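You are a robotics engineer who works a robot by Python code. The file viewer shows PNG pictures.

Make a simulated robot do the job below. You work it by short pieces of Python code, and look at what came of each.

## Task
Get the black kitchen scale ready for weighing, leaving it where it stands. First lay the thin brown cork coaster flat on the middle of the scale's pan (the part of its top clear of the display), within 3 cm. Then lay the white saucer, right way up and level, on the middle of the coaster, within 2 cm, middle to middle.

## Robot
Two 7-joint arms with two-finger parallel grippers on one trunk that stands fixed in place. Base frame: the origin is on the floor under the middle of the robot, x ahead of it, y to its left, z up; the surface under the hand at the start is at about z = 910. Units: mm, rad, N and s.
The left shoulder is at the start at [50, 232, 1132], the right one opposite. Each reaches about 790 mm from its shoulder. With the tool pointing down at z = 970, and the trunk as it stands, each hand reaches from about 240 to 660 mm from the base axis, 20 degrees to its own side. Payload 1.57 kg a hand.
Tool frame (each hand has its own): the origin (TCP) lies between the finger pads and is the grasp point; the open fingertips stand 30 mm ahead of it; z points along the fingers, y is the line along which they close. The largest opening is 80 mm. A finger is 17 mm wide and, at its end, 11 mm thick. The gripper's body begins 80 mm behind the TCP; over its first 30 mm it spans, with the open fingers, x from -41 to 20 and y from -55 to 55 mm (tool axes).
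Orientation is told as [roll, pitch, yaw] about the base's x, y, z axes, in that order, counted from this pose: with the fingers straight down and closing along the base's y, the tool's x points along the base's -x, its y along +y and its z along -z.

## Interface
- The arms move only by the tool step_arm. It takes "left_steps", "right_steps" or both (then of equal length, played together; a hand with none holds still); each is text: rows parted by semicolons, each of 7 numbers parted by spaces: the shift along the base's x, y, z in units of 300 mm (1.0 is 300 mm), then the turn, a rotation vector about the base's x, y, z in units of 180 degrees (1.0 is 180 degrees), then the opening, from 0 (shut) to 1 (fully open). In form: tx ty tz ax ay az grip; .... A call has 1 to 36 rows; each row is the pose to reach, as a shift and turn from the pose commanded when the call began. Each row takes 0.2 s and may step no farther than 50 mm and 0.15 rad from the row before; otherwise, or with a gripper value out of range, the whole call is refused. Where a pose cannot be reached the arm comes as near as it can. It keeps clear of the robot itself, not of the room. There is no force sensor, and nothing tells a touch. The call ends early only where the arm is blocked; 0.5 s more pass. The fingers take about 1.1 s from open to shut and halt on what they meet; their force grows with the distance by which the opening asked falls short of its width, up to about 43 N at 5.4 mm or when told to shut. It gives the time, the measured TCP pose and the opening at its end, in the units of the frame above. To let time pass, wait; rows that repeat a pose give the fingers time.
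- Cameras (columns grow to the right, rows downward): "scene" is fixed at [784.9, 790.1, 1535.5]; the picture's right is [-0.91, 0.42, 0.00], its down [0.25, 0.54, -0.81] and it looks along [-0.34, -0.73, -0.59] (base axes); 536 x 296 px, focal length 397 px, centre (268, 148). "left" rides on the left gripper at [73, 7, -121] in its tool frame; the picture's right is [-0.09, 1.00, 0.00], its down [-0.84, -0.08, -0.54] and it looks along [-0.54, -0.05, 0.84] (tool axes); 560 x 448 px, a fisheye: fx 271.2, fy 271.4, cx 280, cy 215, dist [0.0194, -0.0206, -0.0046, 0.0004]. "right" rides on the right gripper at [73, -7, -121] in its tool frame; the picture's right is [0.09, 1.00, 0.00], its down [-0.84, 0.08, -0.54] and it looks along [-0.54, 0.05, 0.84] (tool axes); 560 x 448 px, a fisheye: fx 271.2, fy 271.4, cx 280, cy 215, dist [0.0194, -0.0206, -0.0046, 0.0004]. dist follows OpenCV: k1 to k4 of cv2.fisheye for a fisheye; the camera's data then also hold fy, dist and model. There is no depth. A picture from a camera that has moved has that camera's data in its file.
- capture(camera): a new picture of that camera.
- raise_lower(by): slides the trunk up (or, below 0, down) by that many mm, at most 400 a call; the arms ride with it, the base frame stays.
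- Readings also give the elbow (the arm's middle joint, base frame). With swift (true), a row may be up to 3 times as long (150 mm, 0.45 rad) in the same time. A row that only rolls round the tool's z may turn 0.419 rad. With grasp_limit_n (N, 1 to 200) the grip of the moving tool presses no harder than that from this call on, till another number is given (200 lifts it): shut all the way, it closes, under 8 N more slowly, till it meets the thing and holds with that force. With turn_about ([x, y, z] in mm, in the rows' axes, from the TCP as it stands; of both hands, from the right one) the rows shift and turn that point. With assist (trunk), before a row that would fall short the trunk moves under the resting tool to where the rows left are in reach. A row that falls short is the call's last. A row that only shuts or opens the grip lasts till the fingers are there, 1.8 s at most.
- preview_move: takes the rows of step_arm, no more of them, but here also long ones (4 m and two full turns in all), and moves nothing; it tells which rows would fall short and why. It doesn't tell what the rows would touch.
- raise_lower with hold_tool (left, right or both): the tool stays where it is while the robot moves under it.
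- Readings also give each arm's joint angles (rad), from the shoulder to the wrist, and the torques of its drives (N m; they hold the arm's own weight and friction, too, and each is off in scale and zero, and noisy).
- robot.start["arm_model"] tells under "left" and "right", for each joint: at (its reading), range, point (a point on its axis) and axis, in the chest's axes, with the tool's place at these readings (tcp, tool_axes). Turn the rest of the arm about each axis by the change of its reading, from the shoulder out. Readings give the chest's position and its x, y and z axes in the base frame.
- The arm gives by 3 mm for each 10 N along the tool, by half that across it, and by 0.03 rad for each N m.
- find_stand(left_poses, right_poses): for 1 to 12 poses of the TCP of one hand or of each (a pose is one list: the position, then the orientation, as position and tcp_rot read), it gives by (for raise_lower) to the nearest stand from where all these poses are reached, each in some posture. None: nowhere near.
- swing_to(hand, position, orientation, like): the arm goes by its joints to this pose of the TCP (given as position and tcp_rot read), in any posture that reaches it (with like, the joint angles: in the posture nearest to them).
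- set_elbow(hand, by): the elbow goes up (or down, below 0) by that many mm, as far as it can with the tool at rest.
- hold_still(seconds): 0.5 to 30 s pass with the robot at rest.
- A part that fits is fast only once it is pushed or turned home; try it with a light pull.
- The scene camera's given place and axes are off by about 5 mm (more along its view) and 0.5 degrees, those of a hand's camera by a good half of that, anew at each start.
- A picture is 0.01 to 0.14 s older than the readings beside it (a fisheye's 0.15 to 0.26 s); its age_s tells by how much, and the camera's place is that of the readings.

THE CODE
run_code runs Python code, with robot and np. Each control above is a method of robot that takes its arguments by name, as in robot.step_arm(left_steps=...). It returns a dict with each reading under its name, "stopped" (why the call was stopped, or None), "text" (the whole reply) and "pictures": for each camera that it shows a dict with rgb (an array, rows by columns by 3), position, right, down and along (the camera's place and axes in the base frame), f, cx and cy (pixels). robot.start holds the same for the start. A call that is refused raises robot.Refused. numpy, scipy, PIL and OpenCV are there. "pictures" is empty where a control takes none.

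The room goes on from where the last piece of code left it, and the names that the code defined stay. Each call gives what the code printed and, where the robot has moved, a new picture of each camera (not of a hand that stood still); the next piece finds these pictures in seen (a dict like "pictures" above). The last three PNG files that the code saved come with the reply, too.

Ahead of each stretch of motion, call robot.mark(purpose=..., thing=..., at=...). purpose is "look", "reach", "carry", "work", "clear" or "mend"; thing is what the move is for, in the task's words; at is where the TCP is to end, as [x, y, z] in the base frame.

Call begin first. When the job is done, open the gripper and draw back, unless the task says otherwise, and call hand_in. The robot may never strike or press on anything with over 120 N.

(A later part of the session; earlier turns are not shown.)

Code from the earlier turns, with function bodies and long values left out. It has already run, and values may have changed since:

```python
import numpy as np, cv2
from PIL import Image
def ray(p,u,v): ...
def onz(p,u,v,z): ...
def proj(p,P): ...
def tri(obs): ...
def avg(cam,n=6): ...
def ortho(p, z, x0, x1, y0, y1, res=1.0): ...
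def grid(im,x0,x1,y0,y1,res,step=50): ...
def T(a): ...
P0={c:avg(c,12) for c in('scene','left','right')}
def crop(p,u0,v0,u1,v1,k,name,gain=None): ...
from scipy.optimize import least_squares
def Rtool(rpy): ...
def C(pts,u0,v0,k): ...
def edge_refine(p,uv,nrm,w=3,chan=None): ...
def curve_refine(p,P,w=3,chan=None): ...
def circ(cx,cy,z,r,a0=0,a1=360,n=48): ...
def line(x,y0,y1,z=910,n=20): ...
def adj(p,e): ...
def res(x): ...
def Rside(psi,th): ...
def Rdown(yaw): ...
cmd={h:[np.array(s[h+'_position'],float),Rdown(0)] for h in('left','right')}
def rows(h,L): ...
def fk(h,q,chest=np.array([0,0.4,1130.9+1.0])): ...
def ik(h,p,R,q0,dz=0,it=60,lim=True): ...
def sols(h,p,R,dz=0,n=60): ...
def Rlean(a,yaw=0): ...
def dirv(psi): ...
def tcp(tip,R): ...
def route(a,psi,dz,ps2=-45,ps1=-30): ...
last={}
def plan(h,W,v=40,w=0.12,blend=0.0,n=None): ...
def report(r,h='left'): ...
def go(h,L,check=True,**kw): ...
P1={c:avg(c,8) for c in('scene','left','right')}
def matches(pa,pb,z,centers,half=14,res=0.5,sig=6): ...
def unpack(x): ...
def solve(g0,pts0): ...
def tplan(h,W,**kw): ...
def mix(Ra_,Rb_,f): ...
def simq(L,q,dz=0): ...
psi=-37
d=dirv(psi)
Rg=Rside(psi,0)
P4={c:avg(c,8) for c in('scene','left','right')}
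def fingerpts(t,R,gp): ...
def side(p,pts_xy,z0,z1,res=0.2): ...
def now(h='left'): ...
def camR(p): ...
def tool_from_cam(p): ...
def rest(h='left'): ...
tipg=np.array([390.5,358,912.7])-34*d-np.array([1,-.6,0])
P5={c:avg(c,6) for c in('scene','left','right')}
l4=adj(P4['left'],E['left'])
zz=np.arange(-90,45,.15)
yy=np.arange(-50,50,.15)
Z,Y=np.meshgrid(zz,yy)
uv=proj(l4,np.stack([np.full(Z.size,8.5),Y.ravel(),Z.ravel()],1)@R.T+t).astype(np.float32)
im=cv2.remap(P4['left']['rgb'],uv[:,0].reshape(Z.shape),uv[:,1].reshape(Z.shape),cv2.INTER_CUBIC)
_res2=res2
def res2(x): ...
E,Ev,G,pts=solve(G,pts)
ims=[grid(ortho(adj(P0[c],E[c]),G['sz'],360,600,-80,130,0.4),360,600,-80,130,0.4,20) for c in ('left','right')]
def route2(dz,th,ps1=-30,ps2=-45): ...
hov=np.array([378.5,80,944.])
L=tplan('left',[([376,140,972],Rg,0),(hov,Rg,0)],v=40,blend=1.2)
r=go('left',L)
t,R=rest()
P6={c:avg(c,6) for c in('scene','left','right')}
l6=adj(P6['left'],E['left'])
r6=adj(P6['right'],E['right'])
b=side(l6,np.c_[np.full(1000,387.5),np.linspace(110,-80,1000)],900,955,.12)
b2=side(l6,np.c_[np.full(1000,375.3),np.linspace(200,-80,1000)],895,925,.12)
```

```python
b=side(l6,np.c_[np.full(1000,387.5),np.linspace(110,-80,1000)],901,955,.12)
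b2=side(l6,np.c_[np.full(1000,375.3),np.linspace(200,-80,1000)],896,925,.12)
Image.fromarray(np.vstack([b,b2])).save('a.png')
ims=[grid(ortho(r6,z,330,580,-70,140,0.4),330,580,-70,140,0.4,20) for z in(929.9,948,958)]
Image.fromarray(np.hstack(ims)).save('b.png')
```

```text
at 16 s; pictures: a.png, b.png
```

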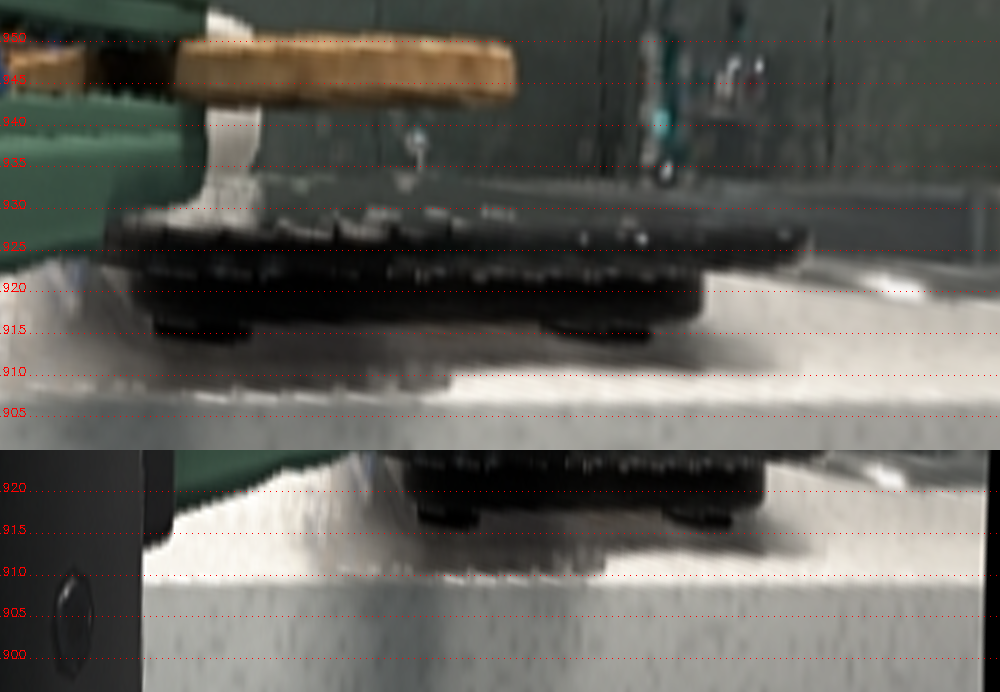

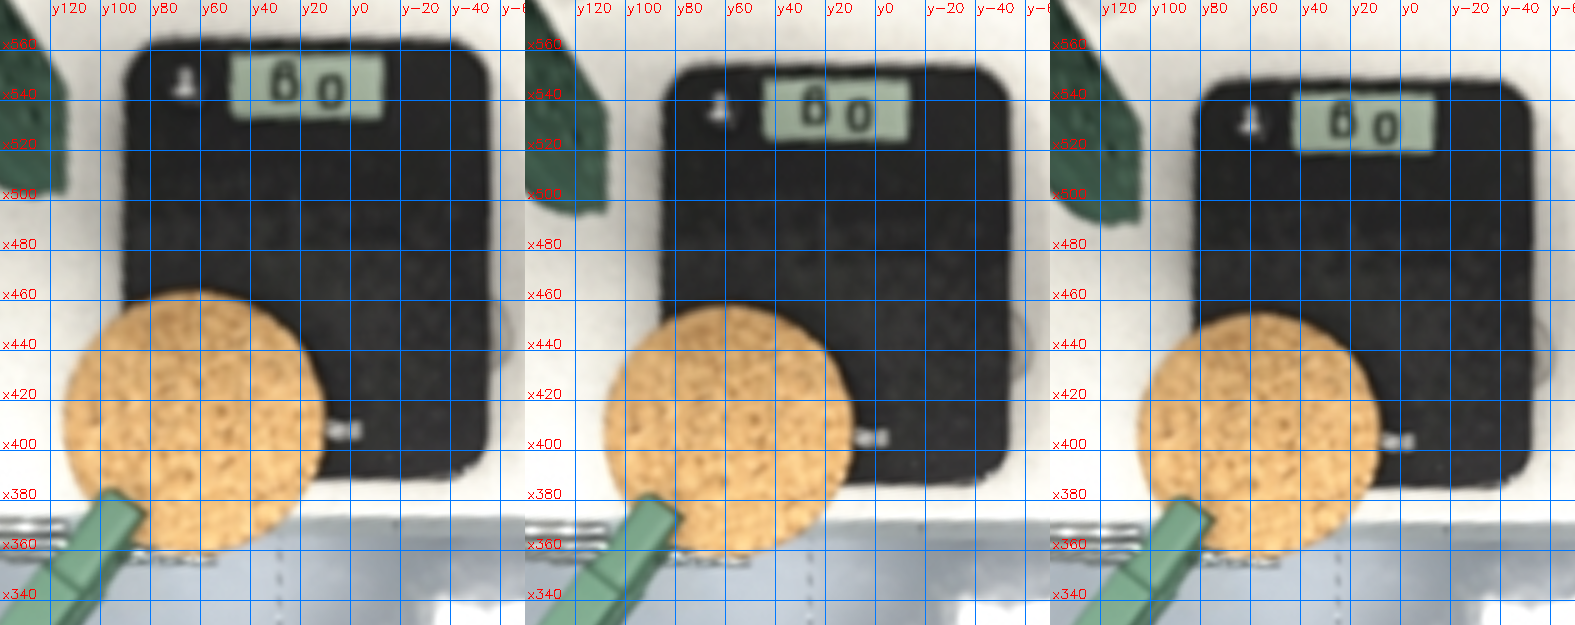

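```python
lay=np.array([379,79.6,930.0])
robot.mark(purpose='carry',thing='cork coaster',at=tcp(lay,Rg).tolist())
L=tplan('left',[(lay,Rg,0)],n=4); L+= [(L[-1][0],Rg,0.0),(L[-1][0],Rg,0.175)]
r=go('left',L); t,R=rest()
P7={c:avg(c,6) for c in('scene','left','right')}
crop(P7['left'],200,40,370,260,5,'a.png'); crop(P7['right'],210,70,430,260,5,'b.png');
```

```text
t 17.1 stopped None | pos [356.4  98.1 930.1] err [1.4 0.4 0.1] rot err [ 0.002 -0.001  0.003] tip [380.4  80.1 930.1] gap 14.0
  q [-0.588, -0.031, -0.01, 2.142, 1.559, -0.651, -0.03] tq [-0.7, -0.16, -1.64, 5.42, 0.5, -0.05, 0.18] elbow [-98.5, 221.9, 956.5] chest [-0.8, -0.0, 1210.7]
rest tcp [356.   98.3 931.7] err [1.  0.7 1.7] rot [ 0.006 -0.002  0.003] tip [380.   80.3 931.6]
at 17 s; pictures: scene, left, a.png, b.png
```

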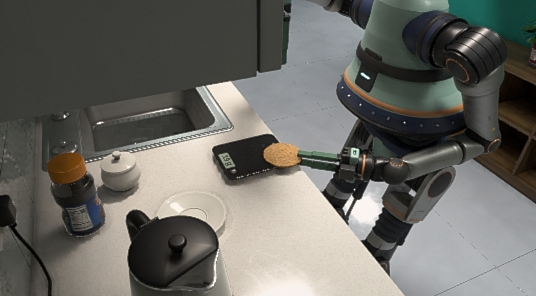

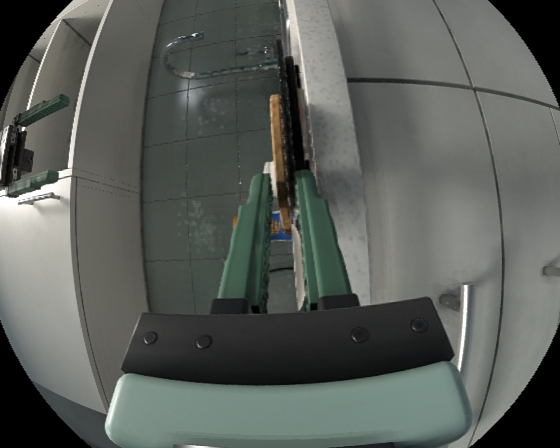

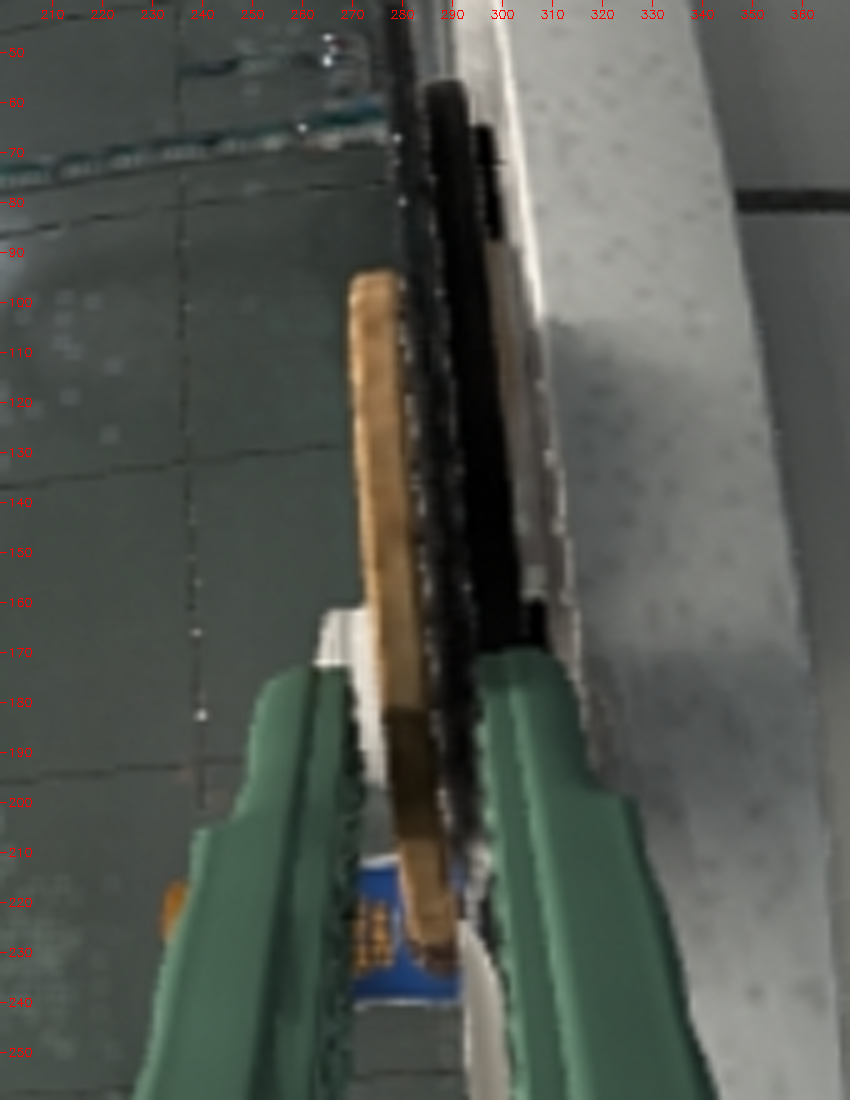

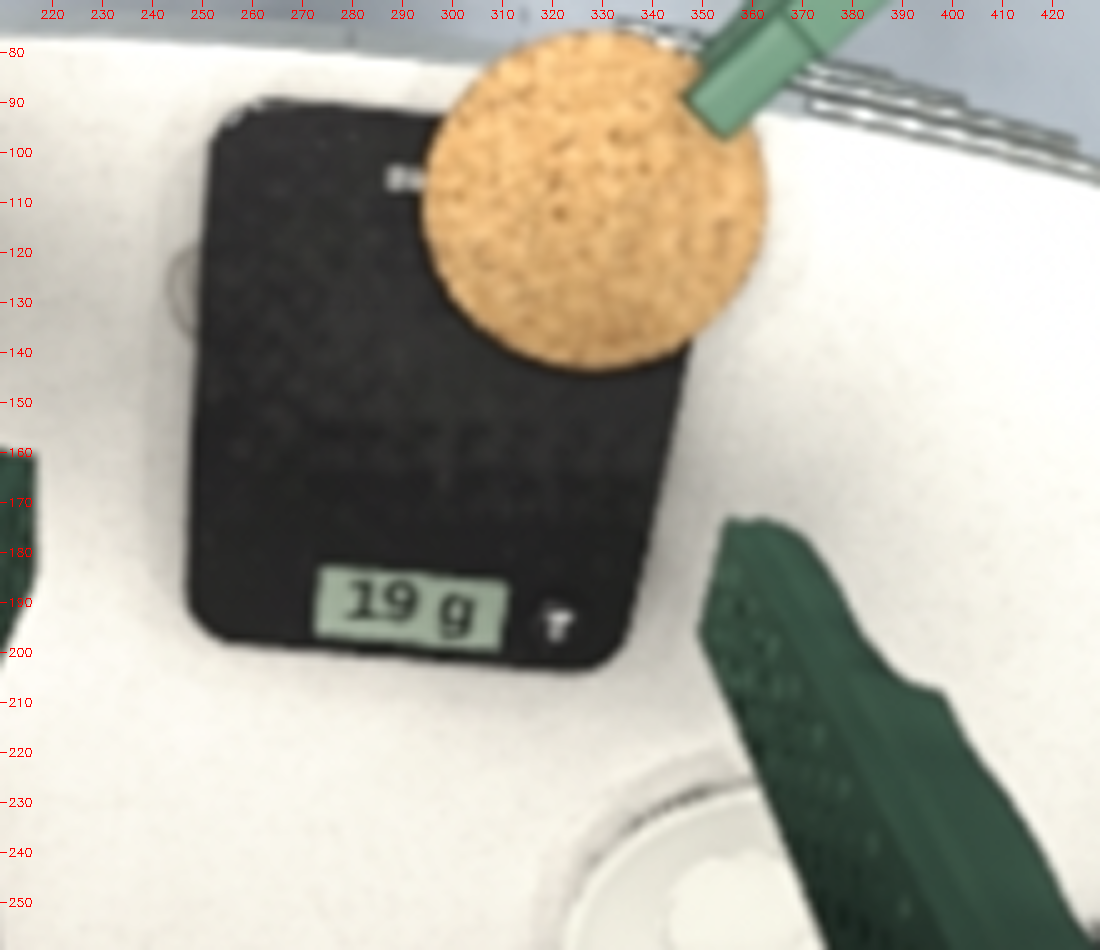

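```python
def fitcirc(p,c0,z,r0,a0=0,a1=360,w=3,chan=(1,0,-1),skip=None):
    c=np.array(c0,float); rr=r0
    for it in range(3):
        Pp=circ(c[0],c[1],z,rr,a0,a1,72); uv=curve_refine(p,Pp,w,list(chan) if chan else None); X=onz(p,*uv.T,z)
        f=lambda x: np.hypot(X[:,0]-x[0],X[:,1]-x[1])-x[2]
        so=least_squares(f,[*c,rr],loss='cauchy',f_scale=.5); c=so.x[:2]; rr=so.x[2]
    return c.round(1),round(rr,1),round(float(np.median(np.abs(so.fun))),2)
cfit=fitcirc(adj(P7['right'],E['right']),(408,59),934.5,50.5); print(cfit, fitcirc(adj(P7['scene'],E['scene']),(408,59),934,50.5))
c7=np.r_[cfit[0],0]; Rp=Rside(psi,15)
pre=c7-59*d+[-1,-.3,940.0]
robot.mark(purpose='reach',thing='cork coaster',at=tcp(pre,Rp).tolist())
back=c7-60*d+[-1,-.3,930.5]
L=tplan('left',[(back,Rg,.175),(pre,Rp,0)],v=13,w=.09); L.append((L[-1][0],Rp,0)); print(len(L))
r=go('left',L); t,R=rest()
P8={c:avg(c,6) for c in('scene','left','right')}
crop(P8['left'],220,60,370,230,7,'a.png'); crop(P8['right'],210,60,430,230,5,'b.png');
```

```text
(array([408.1,  55.1]), np.float64(49.7), 0.2) (array([408.1,  57.5]), np.float64(51.1), 0.7)
8
t 18.8 stopped None | pos [337.9 108.3 947.5] err [ 1.1  0.6 -0.3] rot err [-0.001 -0.     0.006] tip [361.1  91.  939.8] gap 0.1
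  q [-0.632, -0.031, 0.003, 2.416, 0.941, -0.813, 0.588] tq [-0.29, -0.8, -1.67, 4.89, 0.55, 0.33, 0.16] elbow [-108.5, 224.0, 963.4] chest [-0.8, -0.1, 1210.7]
rest tcp [337.9 108.2 948.2] err [1.1 0.4 0.4] rot [0.001 0.002 0.003] tip [361.1  90.8 940.4]
at 19 s; pictures: scene, left, a.png, b.png
```

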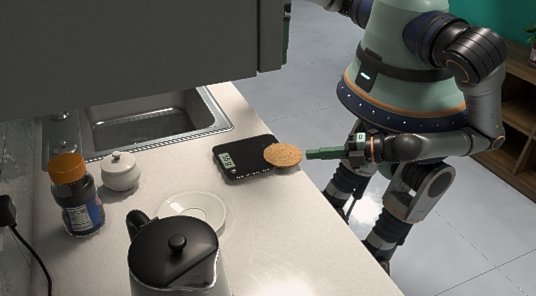

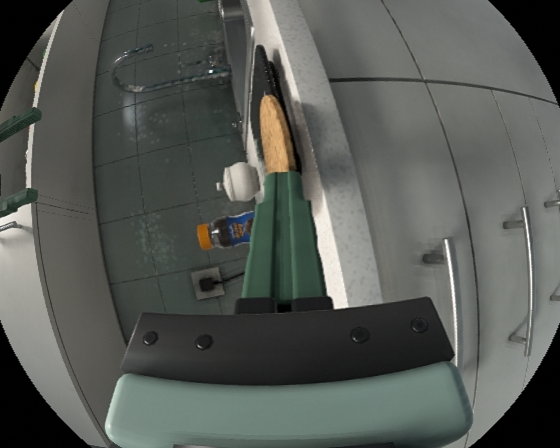

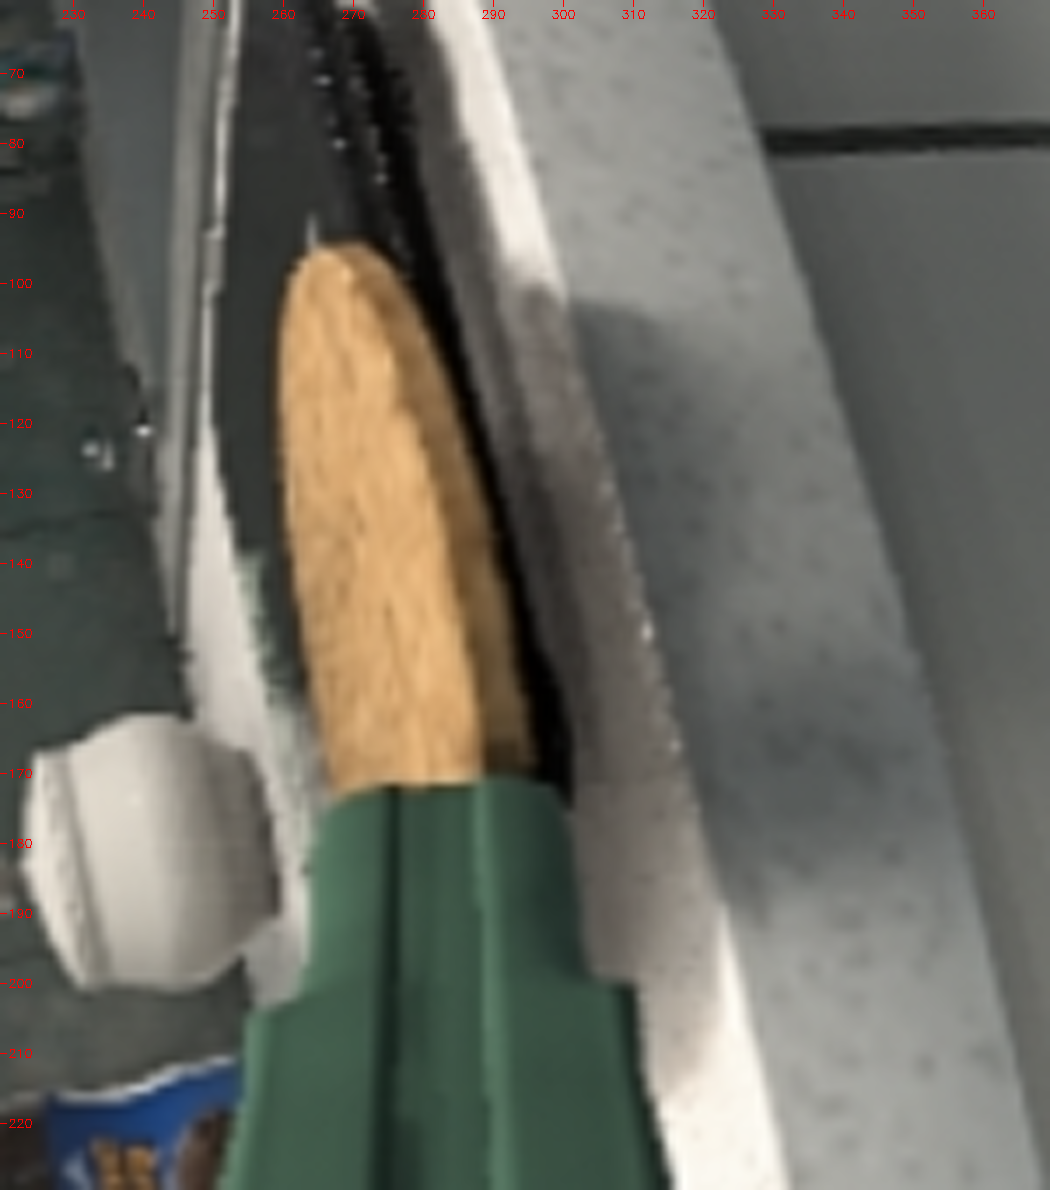

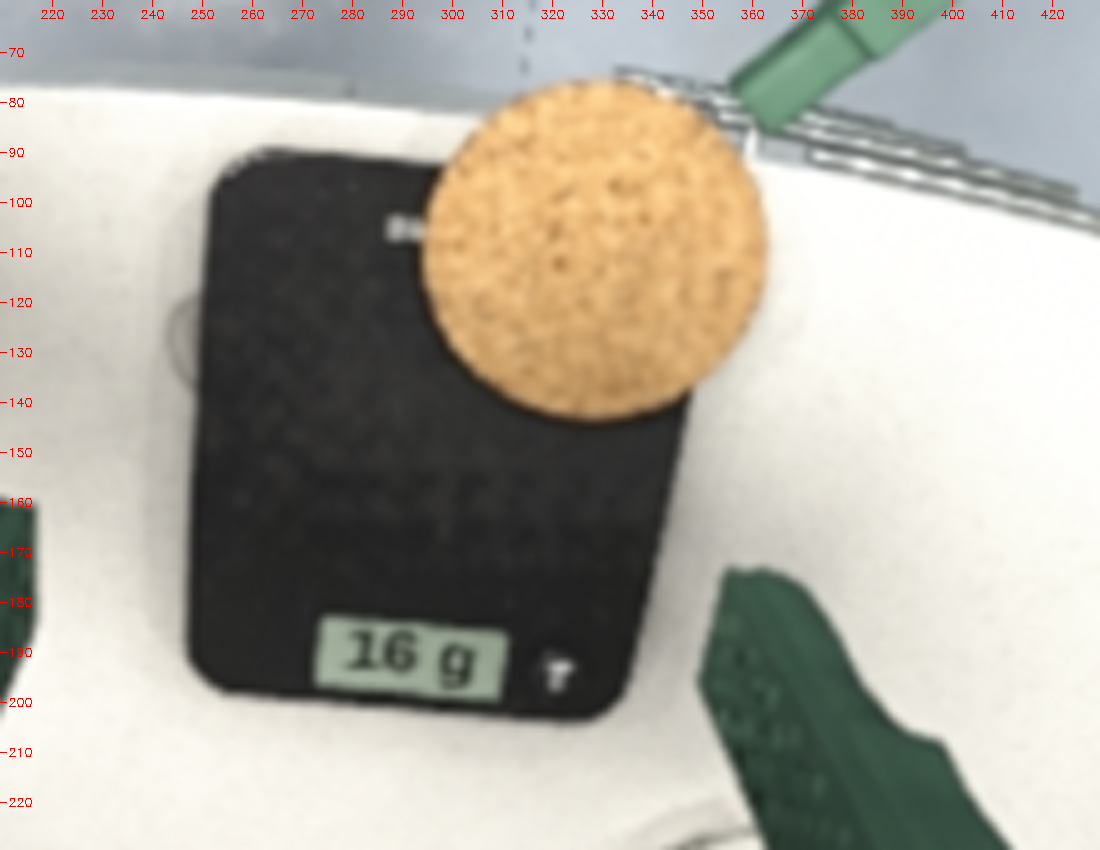

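```python
l8=adj(P8['left'],E['left'])
a=side(l8,circ(408.5,56.5,0,50.3,120,250,900)[:,:2],916,950,.08)
Image.fromarray(a).save('a.png')
t,R=tool_from_cam(P8['left'])
im=crop(P8['left'],250,140,330,220,12,'b.png')
def dots(im,p,X,u0,v0,k,col):
    for u,v in proj(p,X): cv2.circle(im,(int((u-u0+.5)*k),int((v-v0+.5)*k)),2,col,-1)
dots(im,l8,circ(408.5,56.5,929.4,50.3,n=200),250,140,12,(255,0,0)); dots(im,l8,circ(408.5,56.5,934.5,50.3,n=200),250,140,12,(0,0,255))
dots(im,l8,np.array([[8.5,y,30] for y in(-11,0,11)]+[[8.5,11,z] for z in(25,20,10,0)])@R.T+t,250,140,12,(255,255,0))
Image.fromarray(im).save('b.png')
```

```text
at 19 s; pictures: a.png, b.png
```

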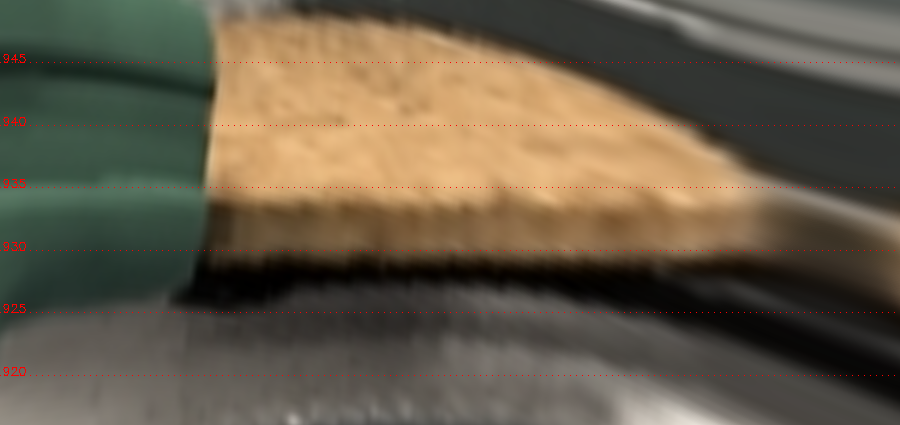

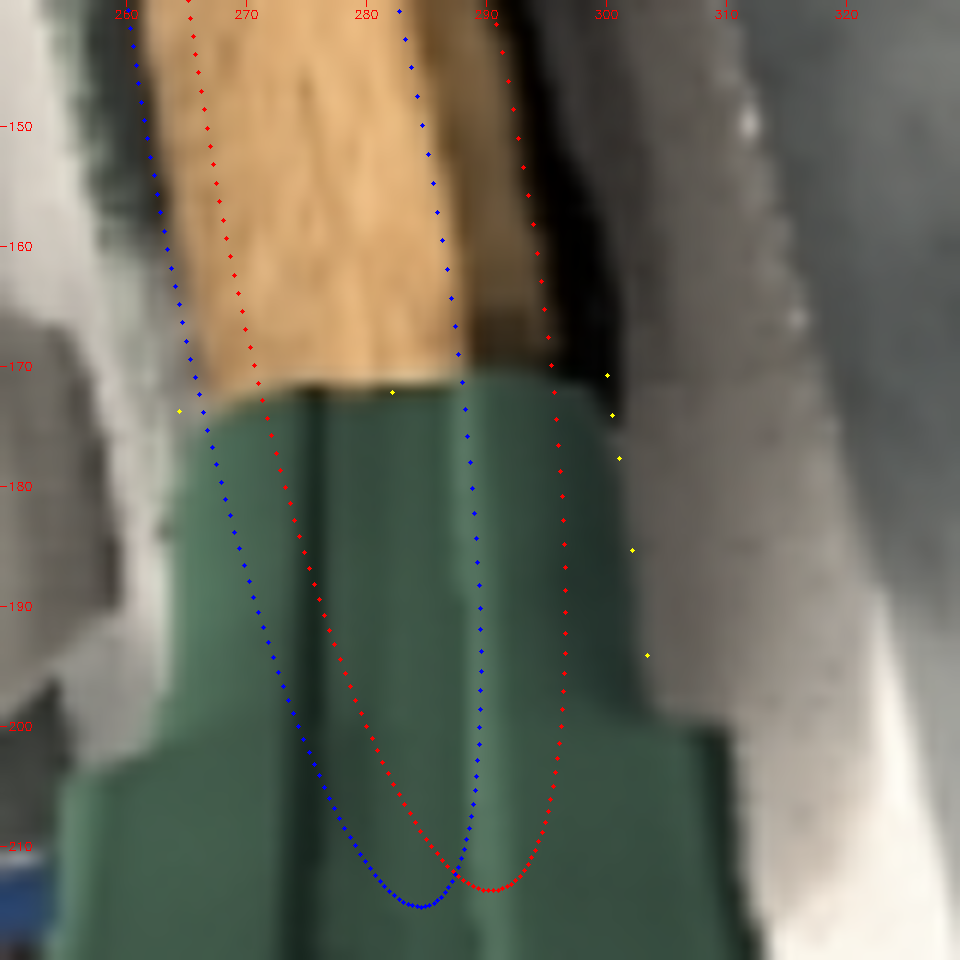

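```python
end=pre+75*dirv(-36.3)+[0,0,-.5]
robot.mark(purpose='work',thing='cork coaster',at=tcp(end,Rp).tolist())
r=go('left',tplan('left',[(end,Rp,0)],v=13)); t,R=rest()
P9={c:avg(c,6) for c in('scene','left','right')}
r9=adj(P9['right'],E['right'])
print(fitcirc(r9,(459,18),934,50.3))
Image.fromarray(grid(ortho(r9,931,340,600,-90,140,0.35),340,600,-90,140,0.35,20)).save('b.png')
crop(P9['left'],200,40,370,260,5,'a.png');
```

```text
t 21.6 stopped None | pos [397.8  62.7 947.8] err [ 0.5 -0.6  0.5] rot err [-0.002 -0.001  0.004] tip [421.   45.3 940.1] gap 0.1
  q [-0.333, 0.159, -0.274, 2.258, 0.565, -0.661, 1.077] tq [1.8, -0.83, -1.14, 4.93, 0.23, 0.62, 0.08] elbow [-27.9, 272.0, 927.4] chest [-1.0, -0.8, 1213.0]
rest tcp [397.6  62.9 947.6] err [ 0.3 -0.5  0.4] rot [ 0.001 -0.     0.002] tip [420.8  45.5 939.9]
(array([459. ,  21.9]), np.float64(50.1), 0.18)
at 22 s; pictures: scene, left, b.png, a.png
```

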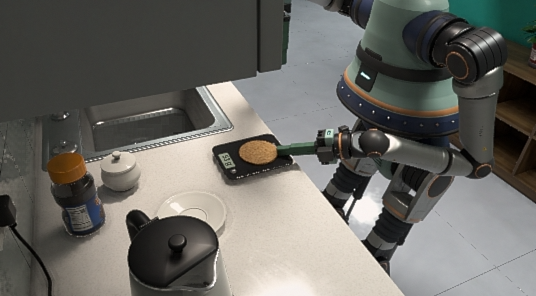

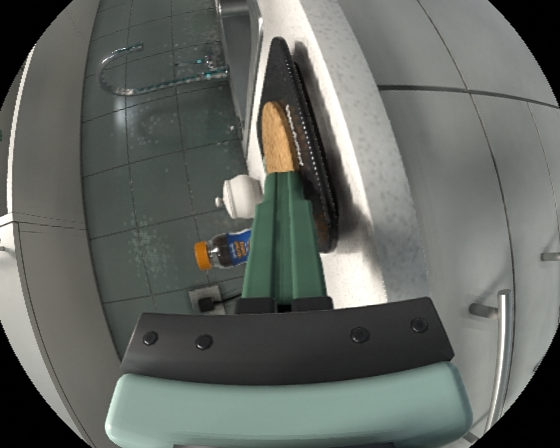

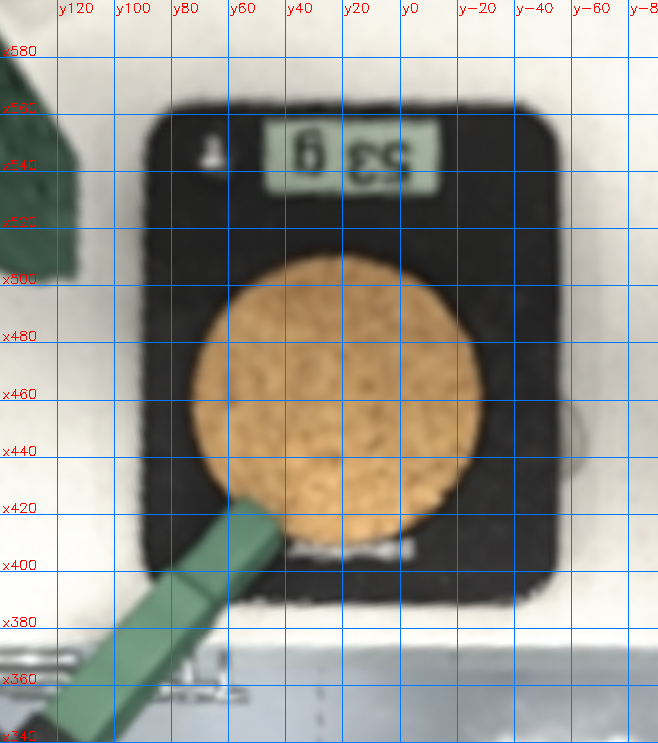

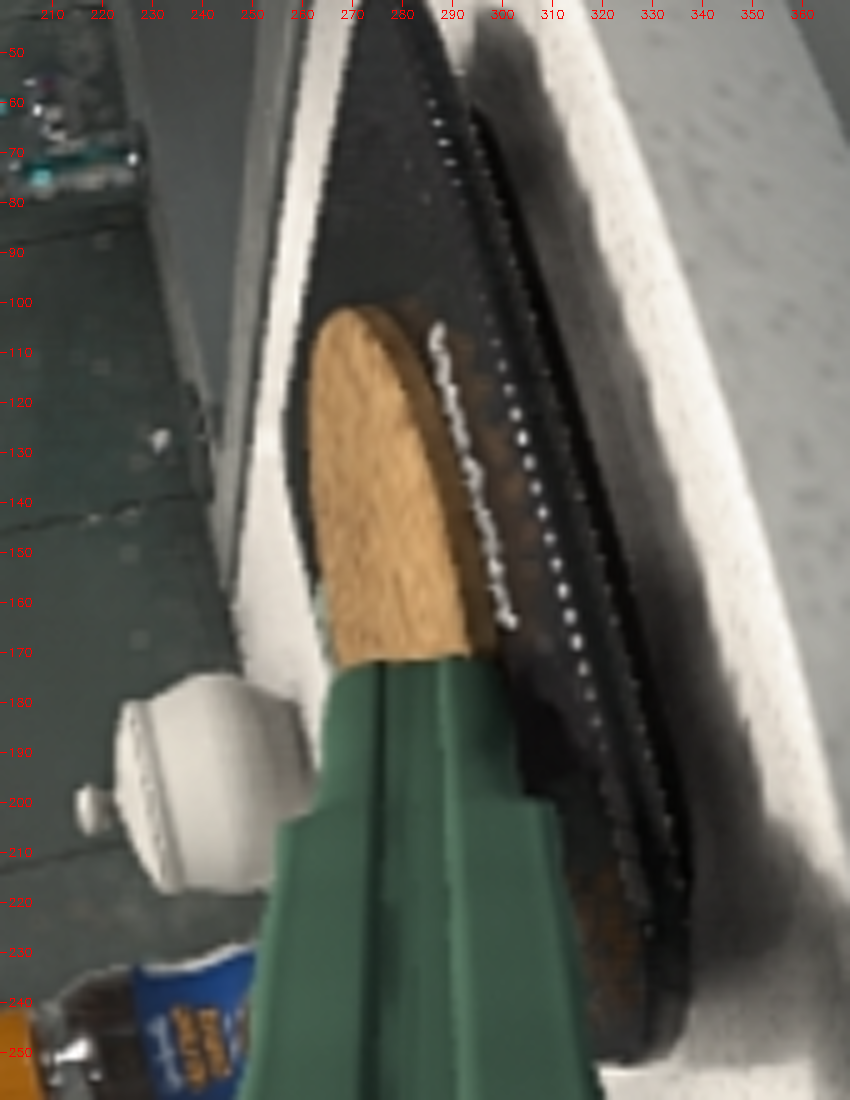

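```python
sc_=np.array([679,168.3]); ims=[]
for Pk in(P4,P5):
    p=adj(Pk['left'],E['left']); v=sc_-p['position'][:2]; v/=np.linalg.norm(v); n=np.array([v[1],-v[0]])
    ss=np.arange(-90,90,.15); im=side(p,sc_+ss[:,None]*n,901,945,.15)
    for a in range(-80,90,10): c=int((a+90)/.15); im[::5,c]=(0,0,255); cv2.putText(im,str(a),(c,12),0,.4,(0,0,255),1)
    ims.append(im)
Image.fromarray(np.vstack(ims)).save('a.png')
Image.fromarray(np.hstack([grid(ortho(adj(P9['scene'],E['scene']),929.5,560,800,50,290,0.4),560,800,50,290,0.4,20),grid(ortho(r9,929.5,560,800,50,290,0.4),560,800,50,290,0.4,20)])).save('b.png')
l1_=adj(P1['left'],E['left'])
print('kettle switch',tri([(adj(P0['left'],E['left']),278.5,286.5),(l1_,237.5,280.5)]))
```

```text
kettle switch (array([673.077, 314.003, 951.816]), [0.8, 0.8])
at 22 s; pictures: a.png, b.png
```

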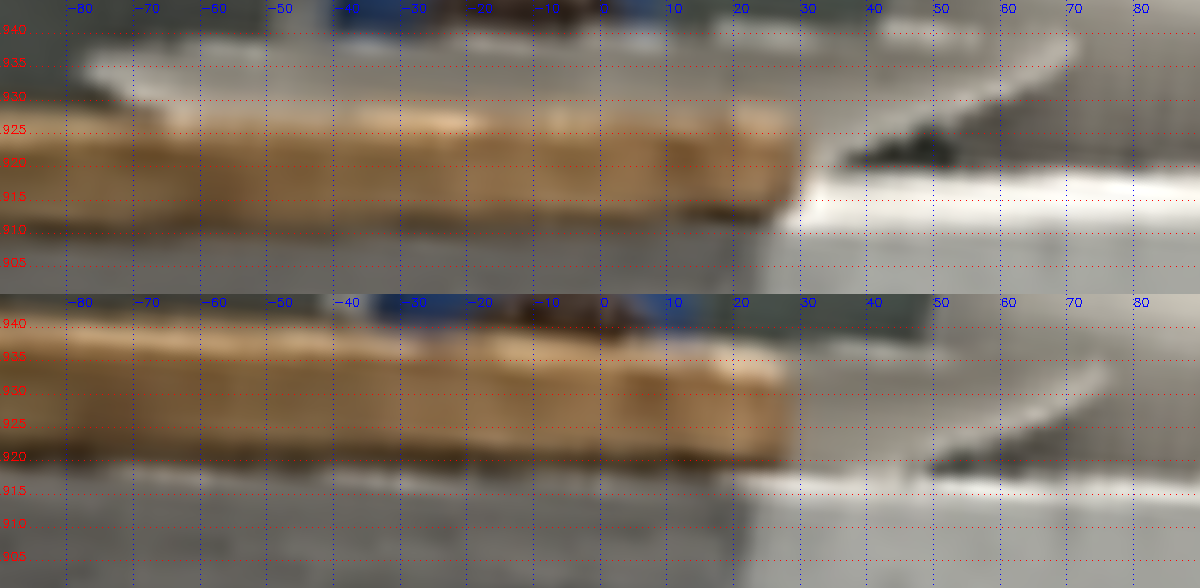

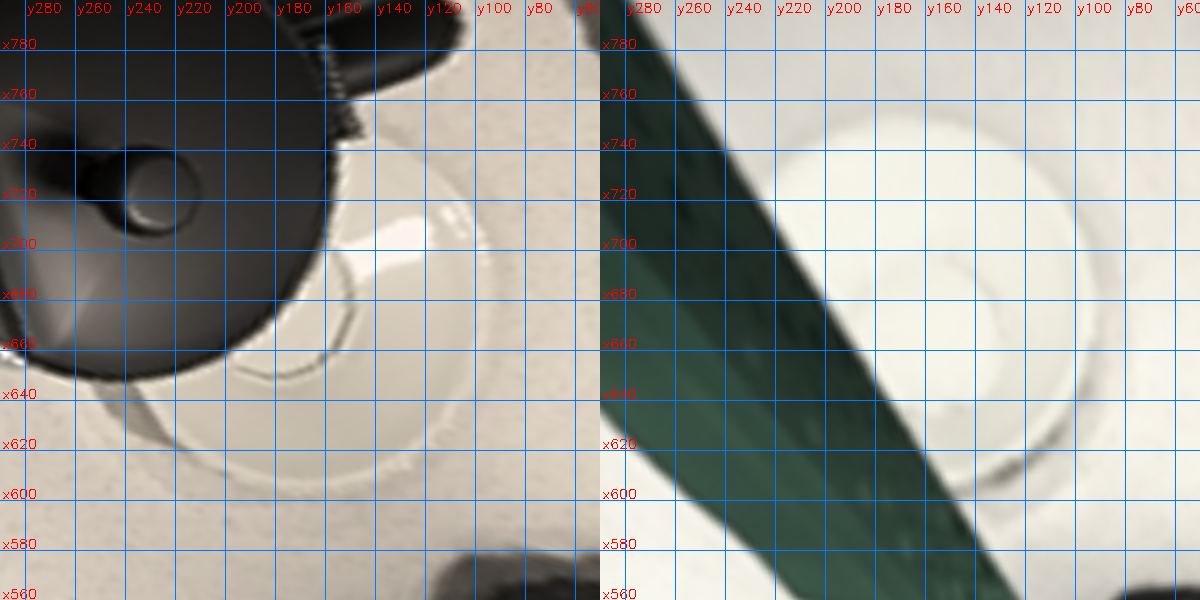

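```python
Rs=Rside(psi,27); S=np.array([679,168.5,0])
pre=S-88*d+[0,0,935.5]
robot.mark(purpose='reach',thing='white saucer',at=tcp(pre,Rs).tolist())
W=[(end-10*d+[0,0,24],mix(Rp,Rs,.15),.05),([530,190,972],mix(Rp,Rs,.8),.2),(pre-20*d+[0,0,14],Rs,.2),(pre,Rs,.2)]
L=tplan('left',W,v=38,blend=.7); print(len(L)); simq(L,last['left_joint angles'],80)
r=go('left',L); t,R=rest()
P10={c:avg(c,8) for c in('scene','left','right')}
crop(P10['left'],190,50,370,260,5,'a.png'); crop(P10['scene'],150,170,300,270,7,'c.png');
```

```text
10
[416.  50. 954.] low 942 [-0.33  0.15 -0.26  2.32  0.54 -0.75  1.11] 0.0 [-26. 271. 929.]
[427.  68. 964.] low 951 [-0.27  0.18 -0.2   2.34  0.58 -0.84  1.15] 0.0 [ -8. 281. 927.]
[450.  96. 966.] low 952 [-0.18  0.25 -0.13  2.29  0.68 -0.9   1.17] 0.0 [ 18. 302. 927.]
[473. 123. 968.] low 953 [-0.09  0.31 -0.07  2.23  0.78 -0.94  1.17] 0.0 [ 44. 322. 931.]
[496. 151. 970.] low 954 [-0.01  0.38 -0.02  2.14  0.88 -0.98  1.15] 0.0 [ 68. 340. 938.]
[520. 178. 971.] low 954 [ 0.08  0.43  0.    2.04  0.96 -1.01  1.12] 0.0 [ 90. 356. 947.]
[546. 201. 966.] low 949 [ 0.16  0.47  0.    1.91  1.03 -1.02  1.06] 0.0 [113. 365. 956.]
[575. 221. 956.] low 939 [ 0.26  0.48 -0.01  1.76  1.09 -1.02  0.98] 0.0 [135. 369. 964.]
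[598. 228. 944.] low 928 [ 0.33  0.47 -0.04  1.63  1.11 -1.    0.92] 0.0 [154. 365. 970.]
[609. 221. 936.] low 919 [ 0.36  0.44 -0.06  1.57  1.1  -0.98  0.89] 0.0 [162. 358. 970.]
t 24.1 stopped None | pos [586.5 237.3 948. ] err [-0.9 -0.2 -1.1] rot err [-0.002 -0.003  0.003] tip [607.9 221.2 934.5] gap 16.0
  q [0.358, 0.461, -0.082, 1.571, 1.11, -0.96, 0.901] tq [8.85, 4.32, 1.97, 4.51, 0.37, 0.54, 0.15] elbow [160.0, 360.7, 974.0] chest [-1.0, -0.8, 1212.8]
rest tcp [587.1 237.3 949.1] err [-0.3 -0.2 -0. ] rot [-0.001 -0.003  0.   ] tip [608.5 221.2 935.6]
at 24 s; pictures: scene, left, a.png, c.png
```

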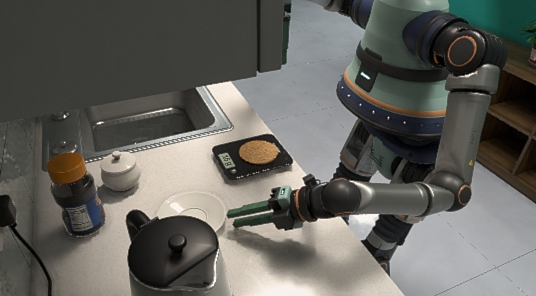

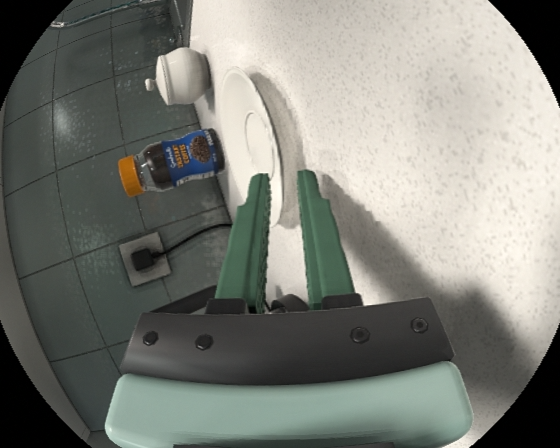

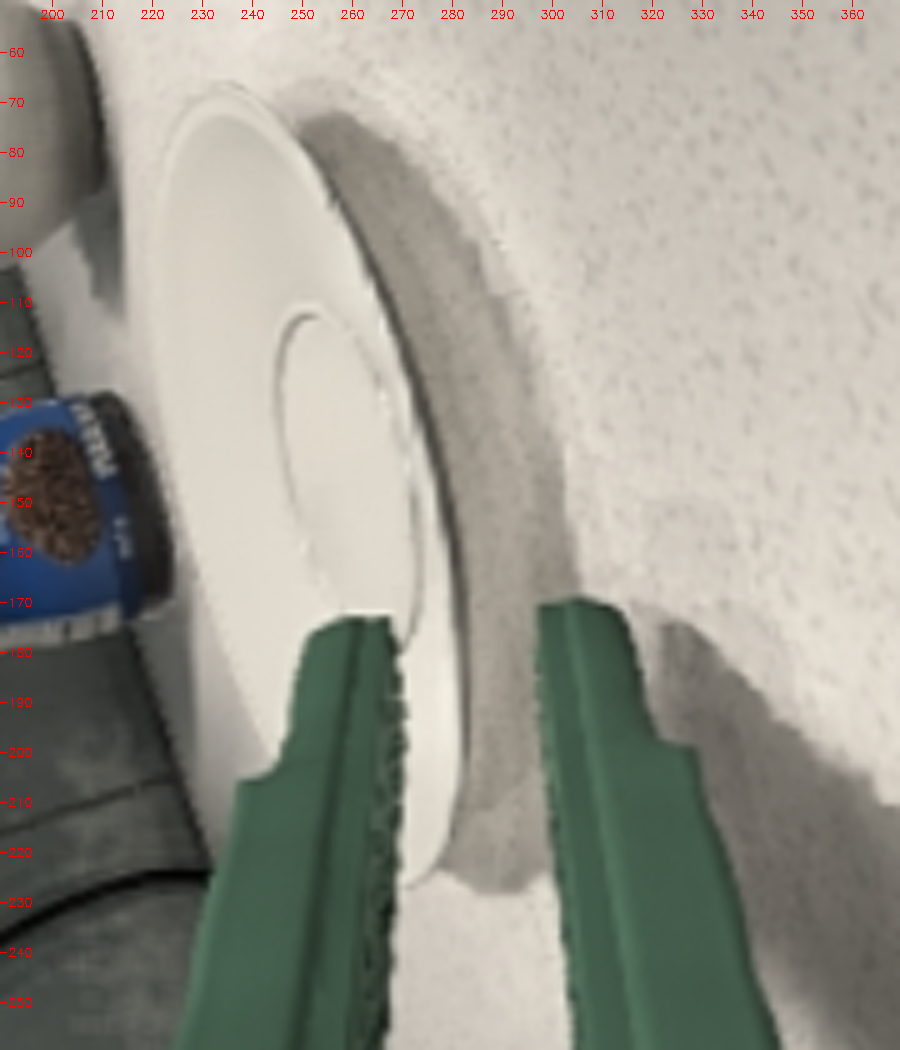

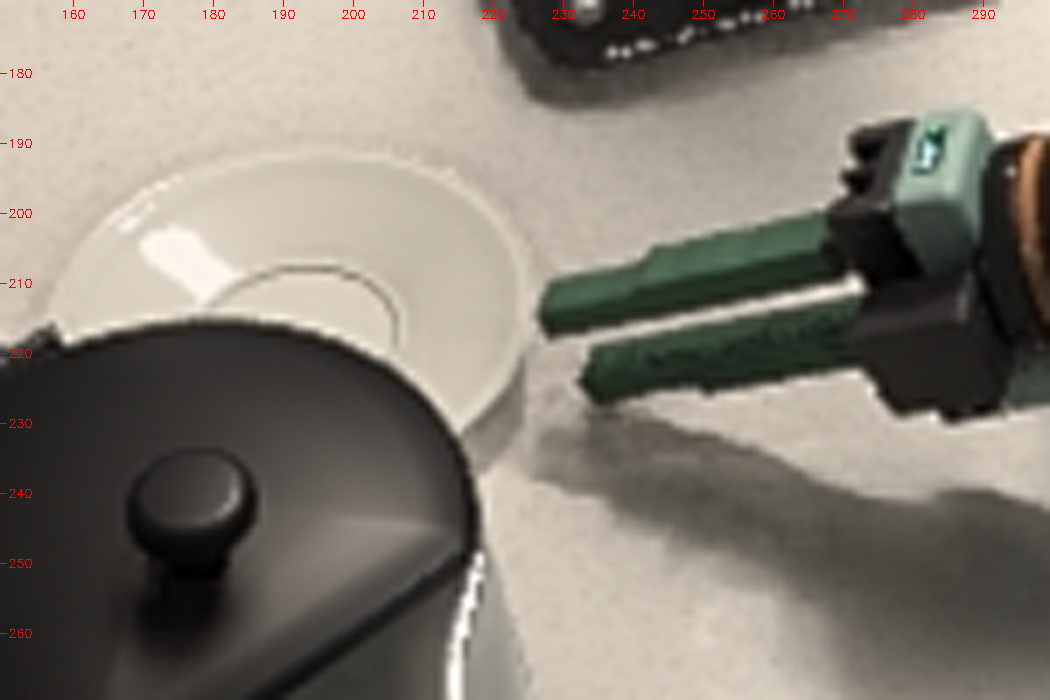

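```python
l10=adj(P10['left'],E['left']); t,R=tool_from_cam(P10['left'])
ac=(190,50,5)
rim10=C([(228,85),(185,110),(163,170),(157,240),(163,350),(178,470),(205,600),(240,700),(275,770),(410,887),(440,860),(460,790),(464,700),(455,590),(436,480),(405,365),(365,260),(315,160),(270,105)],*ac)
well10=C([(310,314),(287,335),(277,400),(285,480),(305,555),(335,610),(402,653),(417,590),(416,510),(403,440),(380,378),(345,328)],*ac)
def fitrim(p,uv,x0,r_=74.7):
    def f(x):
        X=onz(p,*uv.T,x[2]); a=np.arctan2(X[:,1]-x[1],X[:,0]-x[0]); Q=np.c_[x[0]+r_*np.cos(a),x[1]+r_*np.sin(a),np.full(len(a),x[2])]
        dense=proj(p,circ(x[0],x[1],x[2],r_,n=4000)); return np.min(np.linalg.norm(dense[None]-uv[:,None],axis=2),1)
    so=least_squares(f,x0,diff_step=1e-4); return so.x.round(1),np.sqrt(np.mean(so.fun**2)).round(2)
print(fitrim(l10,rim10,[679,168.5,929]),fitrim(l10,well10,[679,168.5,915.5],32.9))
im=crop(P10['left'],190,50,370,260,5,'a.png',gain=(90,240))
dots(im,l10,circ(679,168.5,929.3,74.7,n=100),190,50,5,(255,0,0)); dots(im,l10,circ(679,168.5,915.5,32.9,n=50),190,50,5,(0,0,255)); dots(im,l10,fingerpts(t,R,16),190,50,5,(255,255,0))
Image.fromarray(im).save('a.png')
```

```text
(array([678.5, 169.1, 930.5]), np.float64(0.91)) (array([676.7, 170.9, 918.3]), np.float64(0.62))
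at 24 s; pictures: a.png
```

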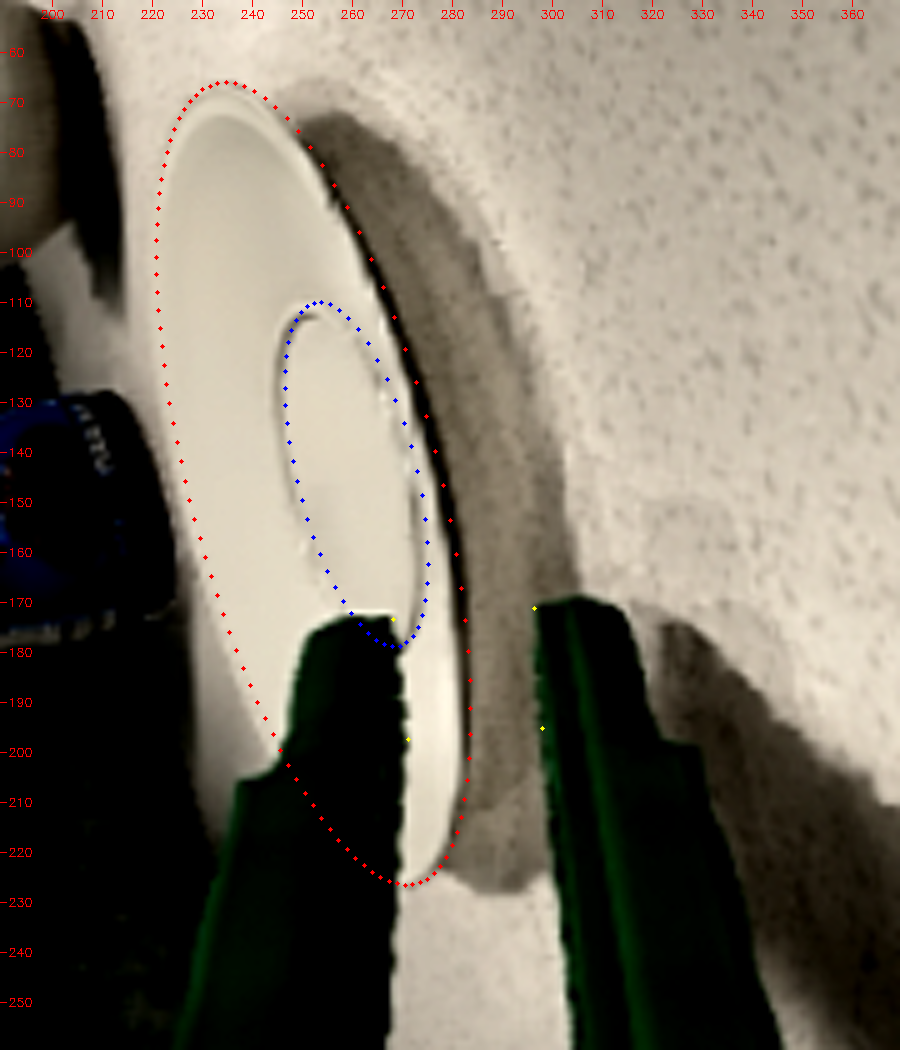

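```python
S=np.array([678.8,168.7,0])
gs=S-56.8*d+[0,0,927.5]
robot.mark(purpose='reach',thing='white saucer',at=tcp(gs,Rs).tolist())
L=tplan('left',[(S-71*d+[0,0,929.0],Rs,.2),(gs,Rs,.2)],n=5); L+=[(L[-1][0],Rs,.2),(L[-1][0],Rs,0)]
r=go('left',L,grasp_limit_n=200); t,R=rest()
P11={c:avg(c,8) for c in('scene','left')}
l11=adj(P11['left'],E['left'])
im=crop(P11['left'],190,40,370,280,5,'a.png',gain=(30,240))
dots(im,l11,circ(678.8,168.7,929.7,74.7,n=100),190,40,5,(255,0,0)); Image.fromarray(im).save('a.png')
crop(P11['scene'],150,170,300,270,7,'c.png');
```

```text
t 26.0 stopped None | pos [613.2 218.1 942.5] err [ 1.1 -0.9  1.4] rot err [-0.002 -0.006  0.003] tip [634.7 202.1 929. ] gap 1.5
  q [0.44, 0.401, -0.133, 1.457, 1.073, -0.927, 0.876] tq [9.57, 2.91, 1.79, 4.22, 0.46, 0.51, 0.08] elbow [184.6, 346.3, 975.0] chest [-1.1, -0.8, 1212.8]
rest tcp [612.8 218.5 942.2] err [ 0.7 -0.5  1.1] rot [-0.001 -0.005  0.   ] tip [634.2 202.4 928.7]
at 26 s; pictures: scene, left, a.png, c.png
```

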